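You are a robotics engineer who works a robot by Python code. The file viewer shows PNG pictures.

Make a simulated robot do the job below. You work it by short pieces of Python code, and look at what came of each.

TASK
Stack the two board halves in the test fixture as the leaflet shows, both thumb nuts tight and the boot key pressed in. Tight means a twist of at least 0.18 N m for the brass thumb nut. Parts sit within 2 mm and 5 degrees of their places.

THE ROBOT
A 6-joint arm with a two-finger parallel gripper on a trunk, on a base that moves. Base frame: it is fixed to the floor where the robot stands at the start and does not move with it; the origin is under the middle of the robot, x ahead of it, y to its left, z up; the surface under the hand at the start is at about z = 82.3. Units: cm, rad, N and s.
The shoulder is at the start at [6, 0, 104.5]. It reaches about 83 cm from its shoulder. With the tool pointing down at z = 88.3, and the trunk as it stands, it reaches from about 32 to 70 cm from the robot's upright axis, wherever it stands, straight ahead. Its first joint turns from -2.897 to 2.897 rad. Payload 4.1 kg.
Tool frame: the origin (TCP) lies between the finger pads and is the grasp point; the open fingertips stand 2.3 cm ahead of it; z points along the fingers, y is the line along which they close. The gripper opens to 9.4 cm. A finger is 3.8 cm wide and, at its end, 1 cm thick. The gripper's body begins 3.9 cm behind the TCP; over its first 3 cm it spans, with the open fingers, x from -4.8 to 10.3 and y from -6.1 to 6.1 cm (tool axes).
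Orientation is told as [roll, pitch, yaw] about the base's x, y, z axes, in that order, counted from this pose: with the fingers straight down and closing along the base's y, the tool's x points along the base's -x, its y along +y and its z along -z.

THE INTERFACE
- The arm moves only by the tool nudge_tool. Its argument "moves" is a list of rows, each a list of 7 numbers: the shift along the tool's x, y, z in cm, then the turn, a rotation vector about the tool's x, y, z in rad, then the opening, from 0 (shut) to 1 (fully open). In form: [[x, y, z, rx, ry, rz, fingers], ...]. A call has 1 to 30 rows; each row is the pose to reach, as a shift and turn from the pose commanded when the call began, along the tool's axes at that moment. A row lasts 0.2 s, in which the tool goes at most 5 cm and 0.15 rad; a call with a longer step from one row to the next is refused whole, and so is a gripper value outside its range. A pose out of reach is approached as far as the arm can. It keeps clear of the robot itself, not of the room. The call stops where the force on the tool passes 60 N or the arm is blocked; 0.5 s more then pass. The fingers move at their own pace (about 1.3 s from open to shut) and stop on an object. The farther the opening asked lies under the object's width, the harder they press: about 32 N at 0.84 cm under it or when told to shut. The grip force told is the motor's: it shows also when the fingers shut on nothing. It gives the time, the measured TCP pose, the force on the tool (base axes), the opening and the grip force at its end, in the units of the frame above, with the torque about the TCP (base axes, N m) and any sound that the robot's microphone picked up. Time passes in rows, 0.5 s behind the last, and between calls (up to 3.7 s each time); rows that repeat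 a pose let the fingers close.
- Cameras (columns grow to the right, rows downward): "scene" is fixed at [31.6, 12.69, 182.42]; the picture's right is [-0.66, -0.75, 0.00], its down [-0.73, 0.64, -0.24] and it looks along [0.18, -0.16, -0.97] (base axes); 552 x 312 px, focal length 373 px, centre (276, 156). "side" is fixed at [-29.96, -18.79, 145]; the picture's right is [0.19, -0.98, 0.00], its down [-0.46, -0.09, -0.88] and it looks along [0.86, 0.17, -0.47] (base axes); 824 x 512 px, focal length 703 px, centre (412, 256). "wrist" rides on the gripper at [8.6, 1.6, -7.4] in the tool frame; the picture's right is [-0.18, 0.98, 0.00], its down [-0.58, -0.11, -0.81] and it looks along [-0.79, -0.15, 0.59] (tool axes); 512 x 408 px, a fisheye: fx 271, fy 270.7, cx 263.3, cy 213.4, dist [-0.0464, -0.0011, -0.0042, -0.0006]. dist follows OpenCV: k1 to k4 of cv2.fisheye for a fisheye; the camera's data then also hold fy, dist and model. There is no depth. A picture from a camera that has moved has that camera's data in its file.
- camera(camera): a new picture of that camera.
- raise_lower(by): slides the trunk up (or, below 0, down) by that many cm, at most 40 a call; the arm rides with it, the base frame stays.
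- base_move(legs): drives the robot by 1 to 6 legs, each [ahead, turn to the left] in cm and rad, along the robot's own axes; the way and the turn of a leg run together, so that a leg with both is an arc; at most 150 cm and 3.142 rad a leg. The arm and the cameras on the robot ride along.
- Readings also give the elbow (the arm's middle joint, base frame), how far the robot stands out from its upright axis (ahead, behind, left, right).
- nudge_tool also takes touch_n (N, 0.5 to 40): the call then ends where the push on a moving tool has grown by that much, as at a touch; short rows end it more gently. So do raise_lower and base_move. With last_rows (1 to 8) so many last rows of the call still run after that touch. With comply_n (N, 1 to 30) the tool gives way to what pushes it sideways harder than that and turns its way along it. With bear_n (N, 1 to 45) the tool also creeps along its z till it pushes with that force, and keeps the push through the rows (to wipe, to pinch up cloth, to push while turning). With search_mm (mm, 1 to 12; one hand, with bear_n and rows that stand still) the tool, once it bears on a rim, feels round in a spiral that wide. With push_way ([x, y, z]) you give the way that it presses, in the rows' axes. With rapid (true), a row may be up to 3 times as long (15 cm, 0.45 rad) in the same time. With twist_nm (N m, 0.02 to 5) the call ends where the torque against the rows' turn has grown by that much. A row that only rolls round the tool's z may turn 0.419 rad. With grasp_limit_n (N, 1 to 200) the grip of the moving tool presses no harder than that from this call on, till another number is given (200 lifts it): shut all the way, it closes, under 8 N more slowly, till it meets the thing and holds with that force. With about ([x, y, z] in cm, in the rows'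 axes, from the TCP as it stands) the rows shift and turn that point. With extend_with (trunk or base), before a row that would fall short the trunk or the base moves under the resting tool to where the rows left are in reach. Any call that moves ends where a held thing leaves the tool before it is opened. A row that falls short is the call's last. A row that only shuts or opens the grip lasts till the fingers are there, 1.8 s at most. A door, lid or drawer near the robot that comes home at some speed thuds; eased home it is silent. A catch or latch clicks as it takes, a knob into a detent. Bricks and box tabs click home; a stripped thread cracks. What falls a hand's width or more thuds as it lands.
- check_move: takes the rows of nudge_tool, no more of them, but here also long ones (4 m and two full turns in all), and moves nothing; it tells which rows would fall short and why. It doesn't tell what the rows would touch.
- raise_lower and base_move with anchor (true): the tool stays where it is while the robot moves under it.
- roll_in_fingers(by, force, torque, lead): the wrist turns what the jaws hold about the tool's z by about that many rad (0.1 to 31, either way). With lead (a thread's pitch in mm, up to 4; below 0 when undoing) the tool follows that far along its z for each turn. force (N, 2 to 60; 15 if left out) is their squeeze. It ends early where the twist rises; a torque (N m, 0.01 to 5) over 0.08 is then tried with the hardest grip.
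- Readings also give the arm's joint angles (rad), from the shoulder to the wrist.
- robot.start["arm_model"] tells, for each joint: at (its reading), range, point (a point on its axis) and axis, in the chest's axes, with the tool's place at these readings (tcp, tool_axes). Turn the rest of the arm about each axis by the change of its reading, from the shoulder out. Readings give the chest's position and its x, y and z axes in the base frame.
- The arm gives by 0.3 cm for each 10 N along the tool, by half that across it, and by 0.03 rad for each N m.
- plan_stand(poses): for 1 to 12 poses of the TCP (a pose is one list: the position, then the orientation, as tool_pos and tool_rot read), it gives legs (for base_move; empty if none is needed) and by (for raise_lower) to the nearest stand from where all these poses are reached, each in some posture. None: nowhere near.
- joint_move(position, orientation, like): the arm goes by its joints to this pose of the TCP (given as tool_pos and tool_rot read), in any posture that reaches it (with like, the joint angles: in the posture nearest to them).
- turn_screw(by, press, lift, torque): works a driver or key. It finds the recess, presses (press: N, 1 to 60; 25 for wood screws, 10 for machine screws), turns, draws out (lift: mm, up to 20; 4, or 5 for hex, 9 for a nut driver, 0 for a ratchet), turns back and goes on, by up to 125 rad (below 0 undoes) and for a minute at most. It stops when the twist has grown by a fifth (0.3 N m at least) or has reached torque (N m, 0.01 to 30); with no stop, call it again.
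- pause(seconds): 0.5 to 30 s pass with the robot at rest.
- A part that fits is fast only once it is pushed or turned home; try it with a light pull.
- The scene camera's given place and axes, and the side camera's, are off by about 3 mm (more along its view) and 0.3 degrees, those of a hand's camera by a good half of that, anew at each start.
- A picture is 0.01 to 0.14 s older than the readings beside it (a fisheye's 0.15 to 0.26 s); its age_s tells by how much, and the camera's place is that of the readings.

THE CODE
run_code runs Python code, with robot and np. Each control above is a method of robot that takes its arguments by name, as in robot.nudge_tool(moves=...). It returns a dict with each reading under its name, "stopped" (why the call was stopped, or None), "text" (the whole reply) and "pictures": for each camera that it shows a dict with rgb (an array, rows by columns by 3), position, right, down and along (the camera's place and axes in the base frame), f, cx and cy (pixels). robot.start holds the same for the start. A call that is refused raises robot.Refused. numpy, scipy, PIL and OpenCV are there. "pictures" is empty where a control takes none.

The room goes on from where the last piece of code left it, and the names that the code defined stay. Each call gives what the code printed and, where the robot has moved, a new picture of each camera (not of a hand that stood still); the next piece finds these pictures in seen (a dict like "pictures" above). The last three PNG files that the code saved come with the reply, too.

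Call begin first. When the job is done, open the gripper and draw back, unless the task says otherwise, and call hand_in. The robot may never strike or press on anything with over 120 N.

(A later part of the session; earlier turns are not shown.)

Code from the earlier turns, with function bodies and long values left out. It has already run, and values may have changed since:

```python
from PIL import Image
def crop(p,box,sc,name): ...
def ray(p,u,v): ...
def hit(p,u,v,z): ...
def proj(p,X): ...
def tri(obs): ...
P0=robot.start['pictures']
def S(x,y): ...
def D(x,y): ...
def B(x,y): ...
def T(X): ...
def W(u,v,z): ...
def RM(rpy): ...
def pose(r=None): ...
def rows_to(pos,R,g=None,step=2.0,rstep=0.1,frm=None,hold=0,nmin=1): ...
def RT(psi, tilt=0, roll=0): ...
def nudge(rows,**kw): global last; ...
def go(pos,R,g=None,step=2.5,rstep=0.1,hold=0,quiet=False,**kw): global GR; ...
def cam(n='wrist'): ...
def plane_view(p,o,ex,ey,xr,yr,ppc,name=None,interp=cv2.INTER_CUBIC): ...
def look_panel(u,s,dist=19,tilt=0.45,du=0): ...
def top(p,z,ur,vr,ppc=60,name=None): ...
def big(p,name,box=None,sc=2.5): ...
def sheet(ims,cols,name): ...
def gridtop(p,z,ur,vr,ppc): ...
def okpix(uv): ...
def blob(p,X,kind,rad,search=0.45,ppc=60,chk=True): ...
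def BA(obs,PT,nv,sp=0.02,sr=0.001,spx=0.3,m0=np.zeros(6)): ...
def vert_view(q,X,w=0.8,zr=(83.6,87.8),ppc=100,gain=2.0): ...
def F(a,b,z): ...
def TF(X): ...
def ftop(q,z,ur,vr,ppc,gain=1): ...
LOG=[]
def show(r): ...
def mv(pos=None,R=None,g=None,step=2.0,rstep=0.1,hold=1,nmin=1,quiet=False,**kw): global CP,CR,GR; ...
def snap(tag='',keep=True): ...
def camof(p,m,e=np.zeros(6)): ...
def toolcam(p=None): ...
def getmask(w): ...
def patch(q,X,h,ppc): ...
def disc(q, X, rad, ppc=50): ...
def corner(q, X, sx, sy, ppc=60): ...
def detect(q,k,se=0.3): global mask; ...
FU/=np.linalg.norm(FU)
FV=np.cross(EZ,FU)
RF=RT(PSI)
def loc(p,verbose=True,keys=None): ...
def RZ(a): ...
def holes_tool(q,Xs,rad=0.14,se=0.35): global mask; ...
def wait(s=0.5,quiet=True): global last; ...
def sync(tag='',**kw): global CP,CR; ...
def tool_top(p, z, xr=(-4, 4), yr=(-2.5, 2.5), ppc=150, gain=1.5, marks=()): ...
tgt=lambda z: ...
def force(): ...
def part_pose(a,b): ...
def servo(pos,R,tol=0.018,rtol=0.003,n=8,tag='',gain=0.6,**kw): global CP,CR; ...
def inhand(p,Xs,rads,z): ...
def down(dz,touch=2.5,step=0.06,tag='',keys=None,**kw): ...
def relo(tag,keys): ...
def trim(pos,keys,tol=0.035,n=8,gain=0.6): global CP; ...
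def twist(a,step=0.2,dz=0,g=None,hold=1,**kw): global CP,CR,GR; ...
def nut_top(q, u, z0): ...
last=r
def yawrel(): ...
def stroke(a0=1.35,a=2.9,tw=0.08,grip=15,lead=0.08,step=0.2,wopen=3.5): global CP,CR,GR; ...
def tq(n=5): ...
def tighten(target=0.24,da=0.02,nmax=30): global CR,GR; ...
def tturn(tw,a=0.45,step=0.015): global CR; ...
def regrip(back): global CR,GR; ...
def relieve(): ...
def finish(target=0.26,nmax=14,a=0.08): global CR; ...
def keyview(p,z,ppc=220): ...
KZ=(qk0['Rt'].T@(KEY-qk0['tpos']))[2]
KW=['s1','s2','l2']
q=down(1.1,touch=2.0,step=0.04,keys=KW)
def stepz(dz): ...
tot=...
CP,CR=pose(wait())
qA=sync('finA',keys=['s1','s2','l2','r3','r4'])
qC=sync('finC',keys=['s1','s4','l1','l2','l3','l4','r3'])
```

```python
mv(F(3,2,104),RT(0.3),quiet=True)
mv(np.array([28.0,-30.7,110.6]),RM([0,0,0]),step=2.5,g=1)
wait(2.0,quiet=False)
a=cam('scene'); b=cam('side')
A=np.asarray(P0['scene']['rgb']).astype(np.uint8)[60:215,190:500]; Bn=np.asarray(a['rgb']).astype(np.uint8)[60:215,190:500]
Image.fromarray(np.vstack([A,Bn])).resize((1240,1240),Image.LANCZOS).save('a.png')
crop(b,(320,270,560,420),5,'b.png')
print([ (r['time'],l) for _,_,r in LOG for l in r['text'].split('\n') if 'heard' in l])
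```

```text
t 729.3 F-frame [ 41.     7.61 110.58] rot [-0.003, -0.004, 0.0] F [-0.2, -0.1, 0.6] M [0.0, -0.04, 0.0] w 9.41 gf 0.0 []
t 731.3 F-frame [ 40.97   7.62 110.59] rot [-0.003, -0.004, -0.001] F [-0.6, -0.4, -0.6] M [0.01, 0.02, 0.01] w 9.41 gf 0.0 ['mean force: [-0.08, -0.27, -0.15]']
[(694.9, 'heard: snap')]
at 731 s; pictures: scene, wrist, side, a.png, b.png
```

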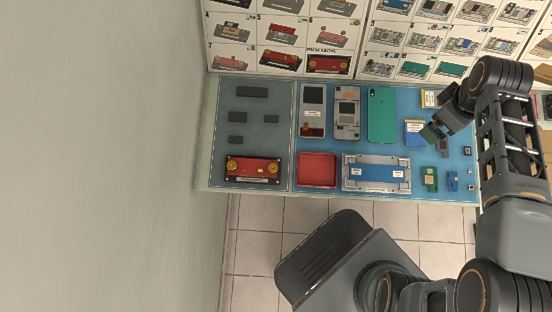

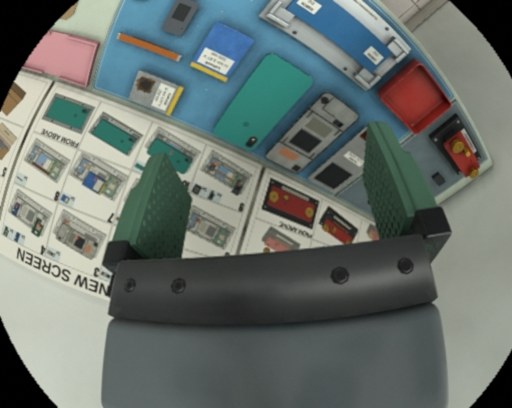

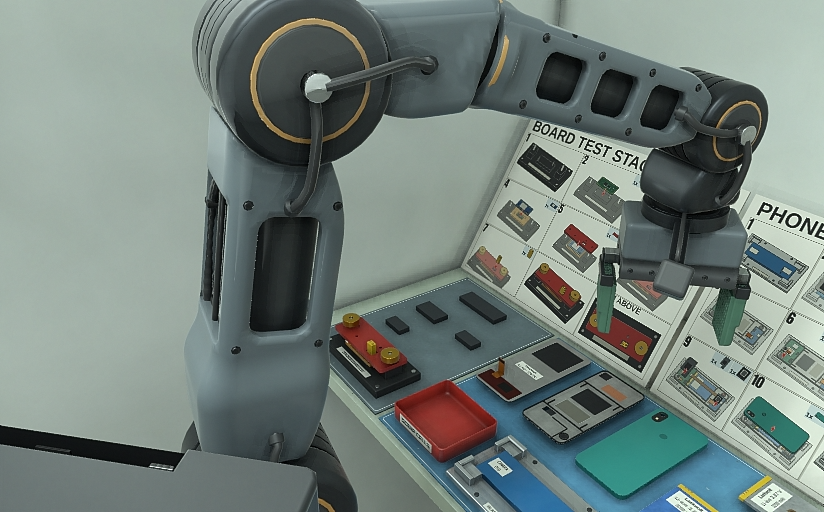

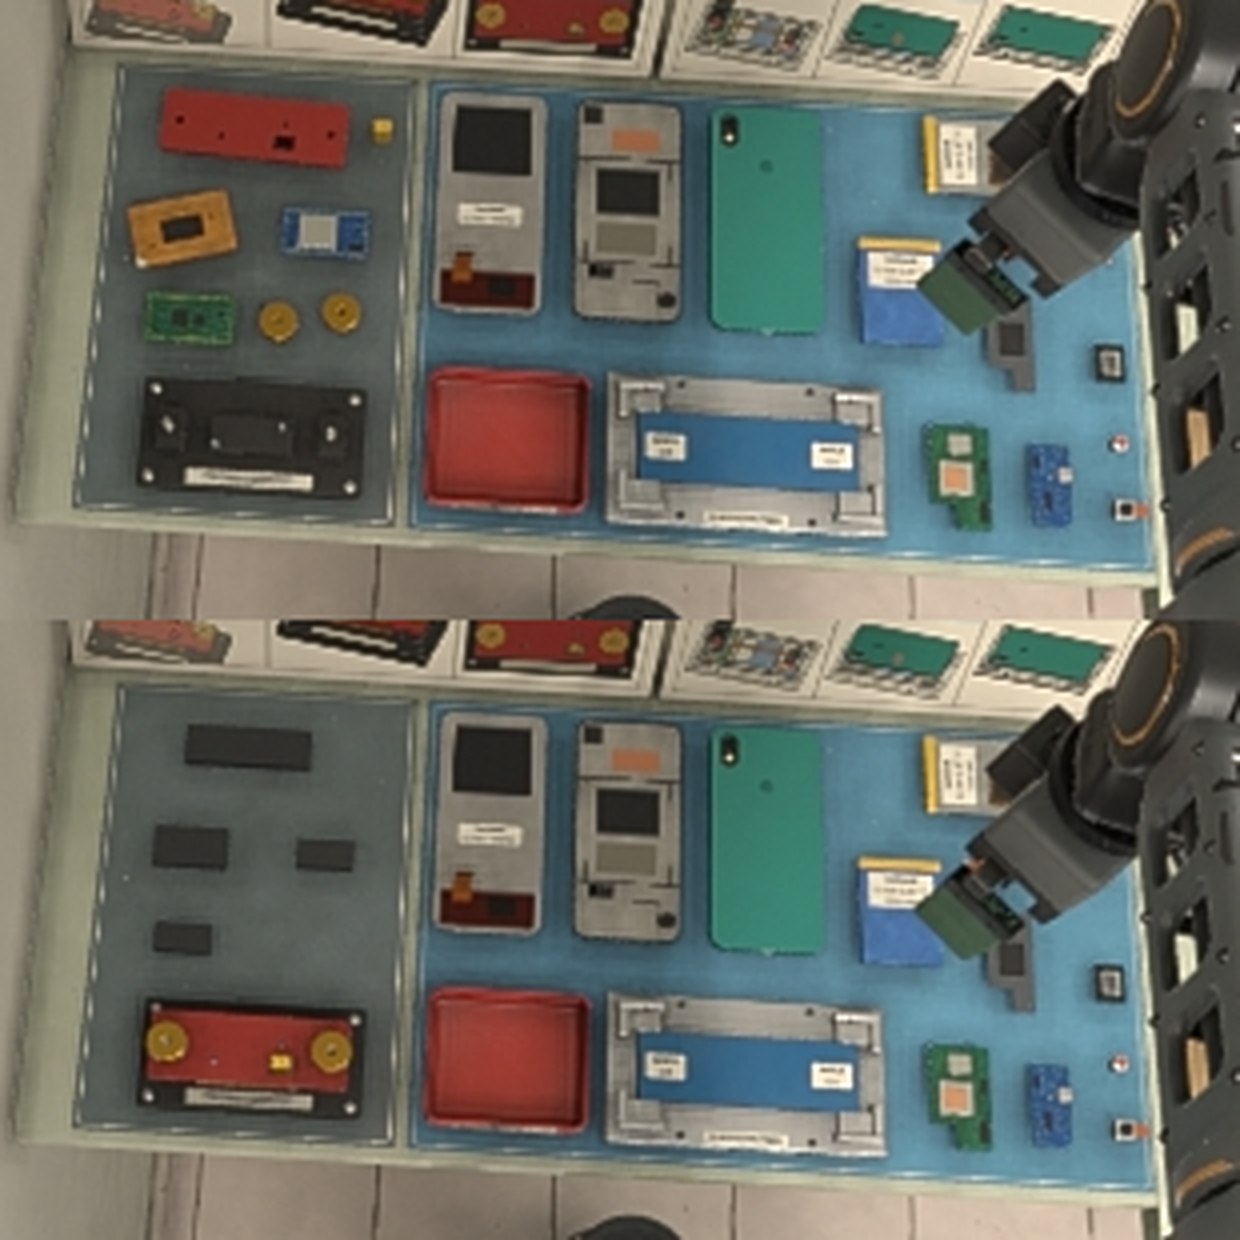

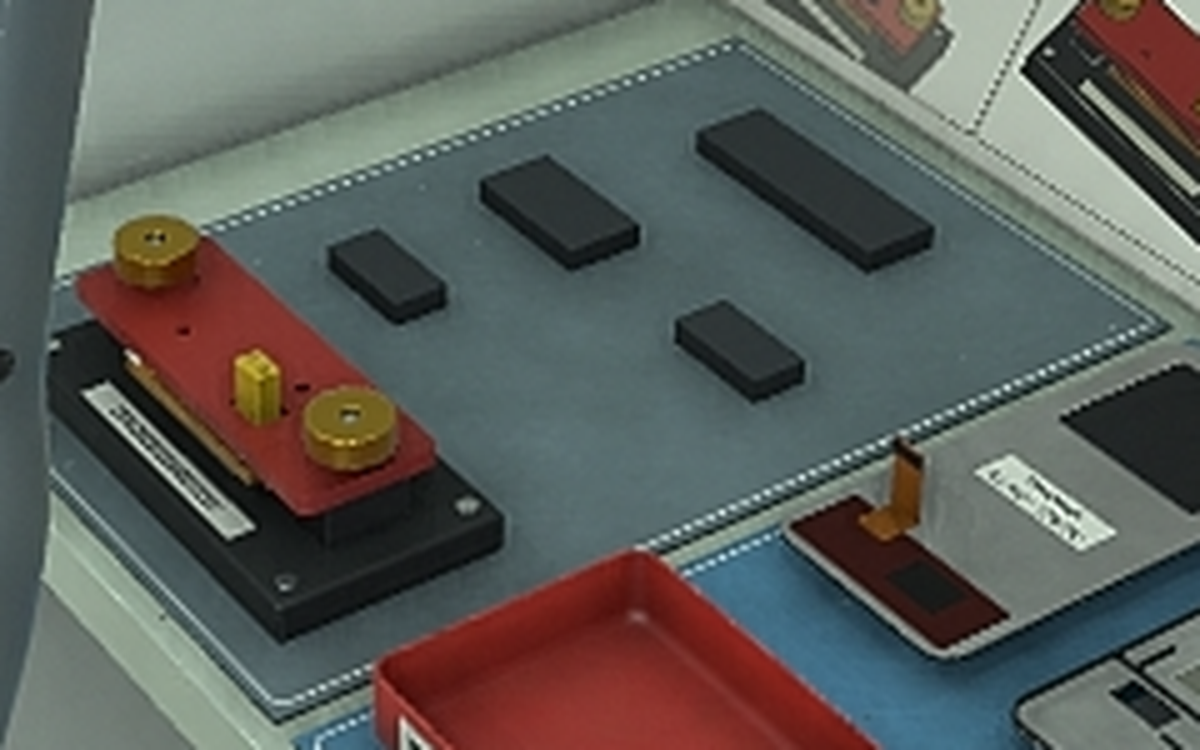

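Request:
hand_in()

```text
Handed in.
```

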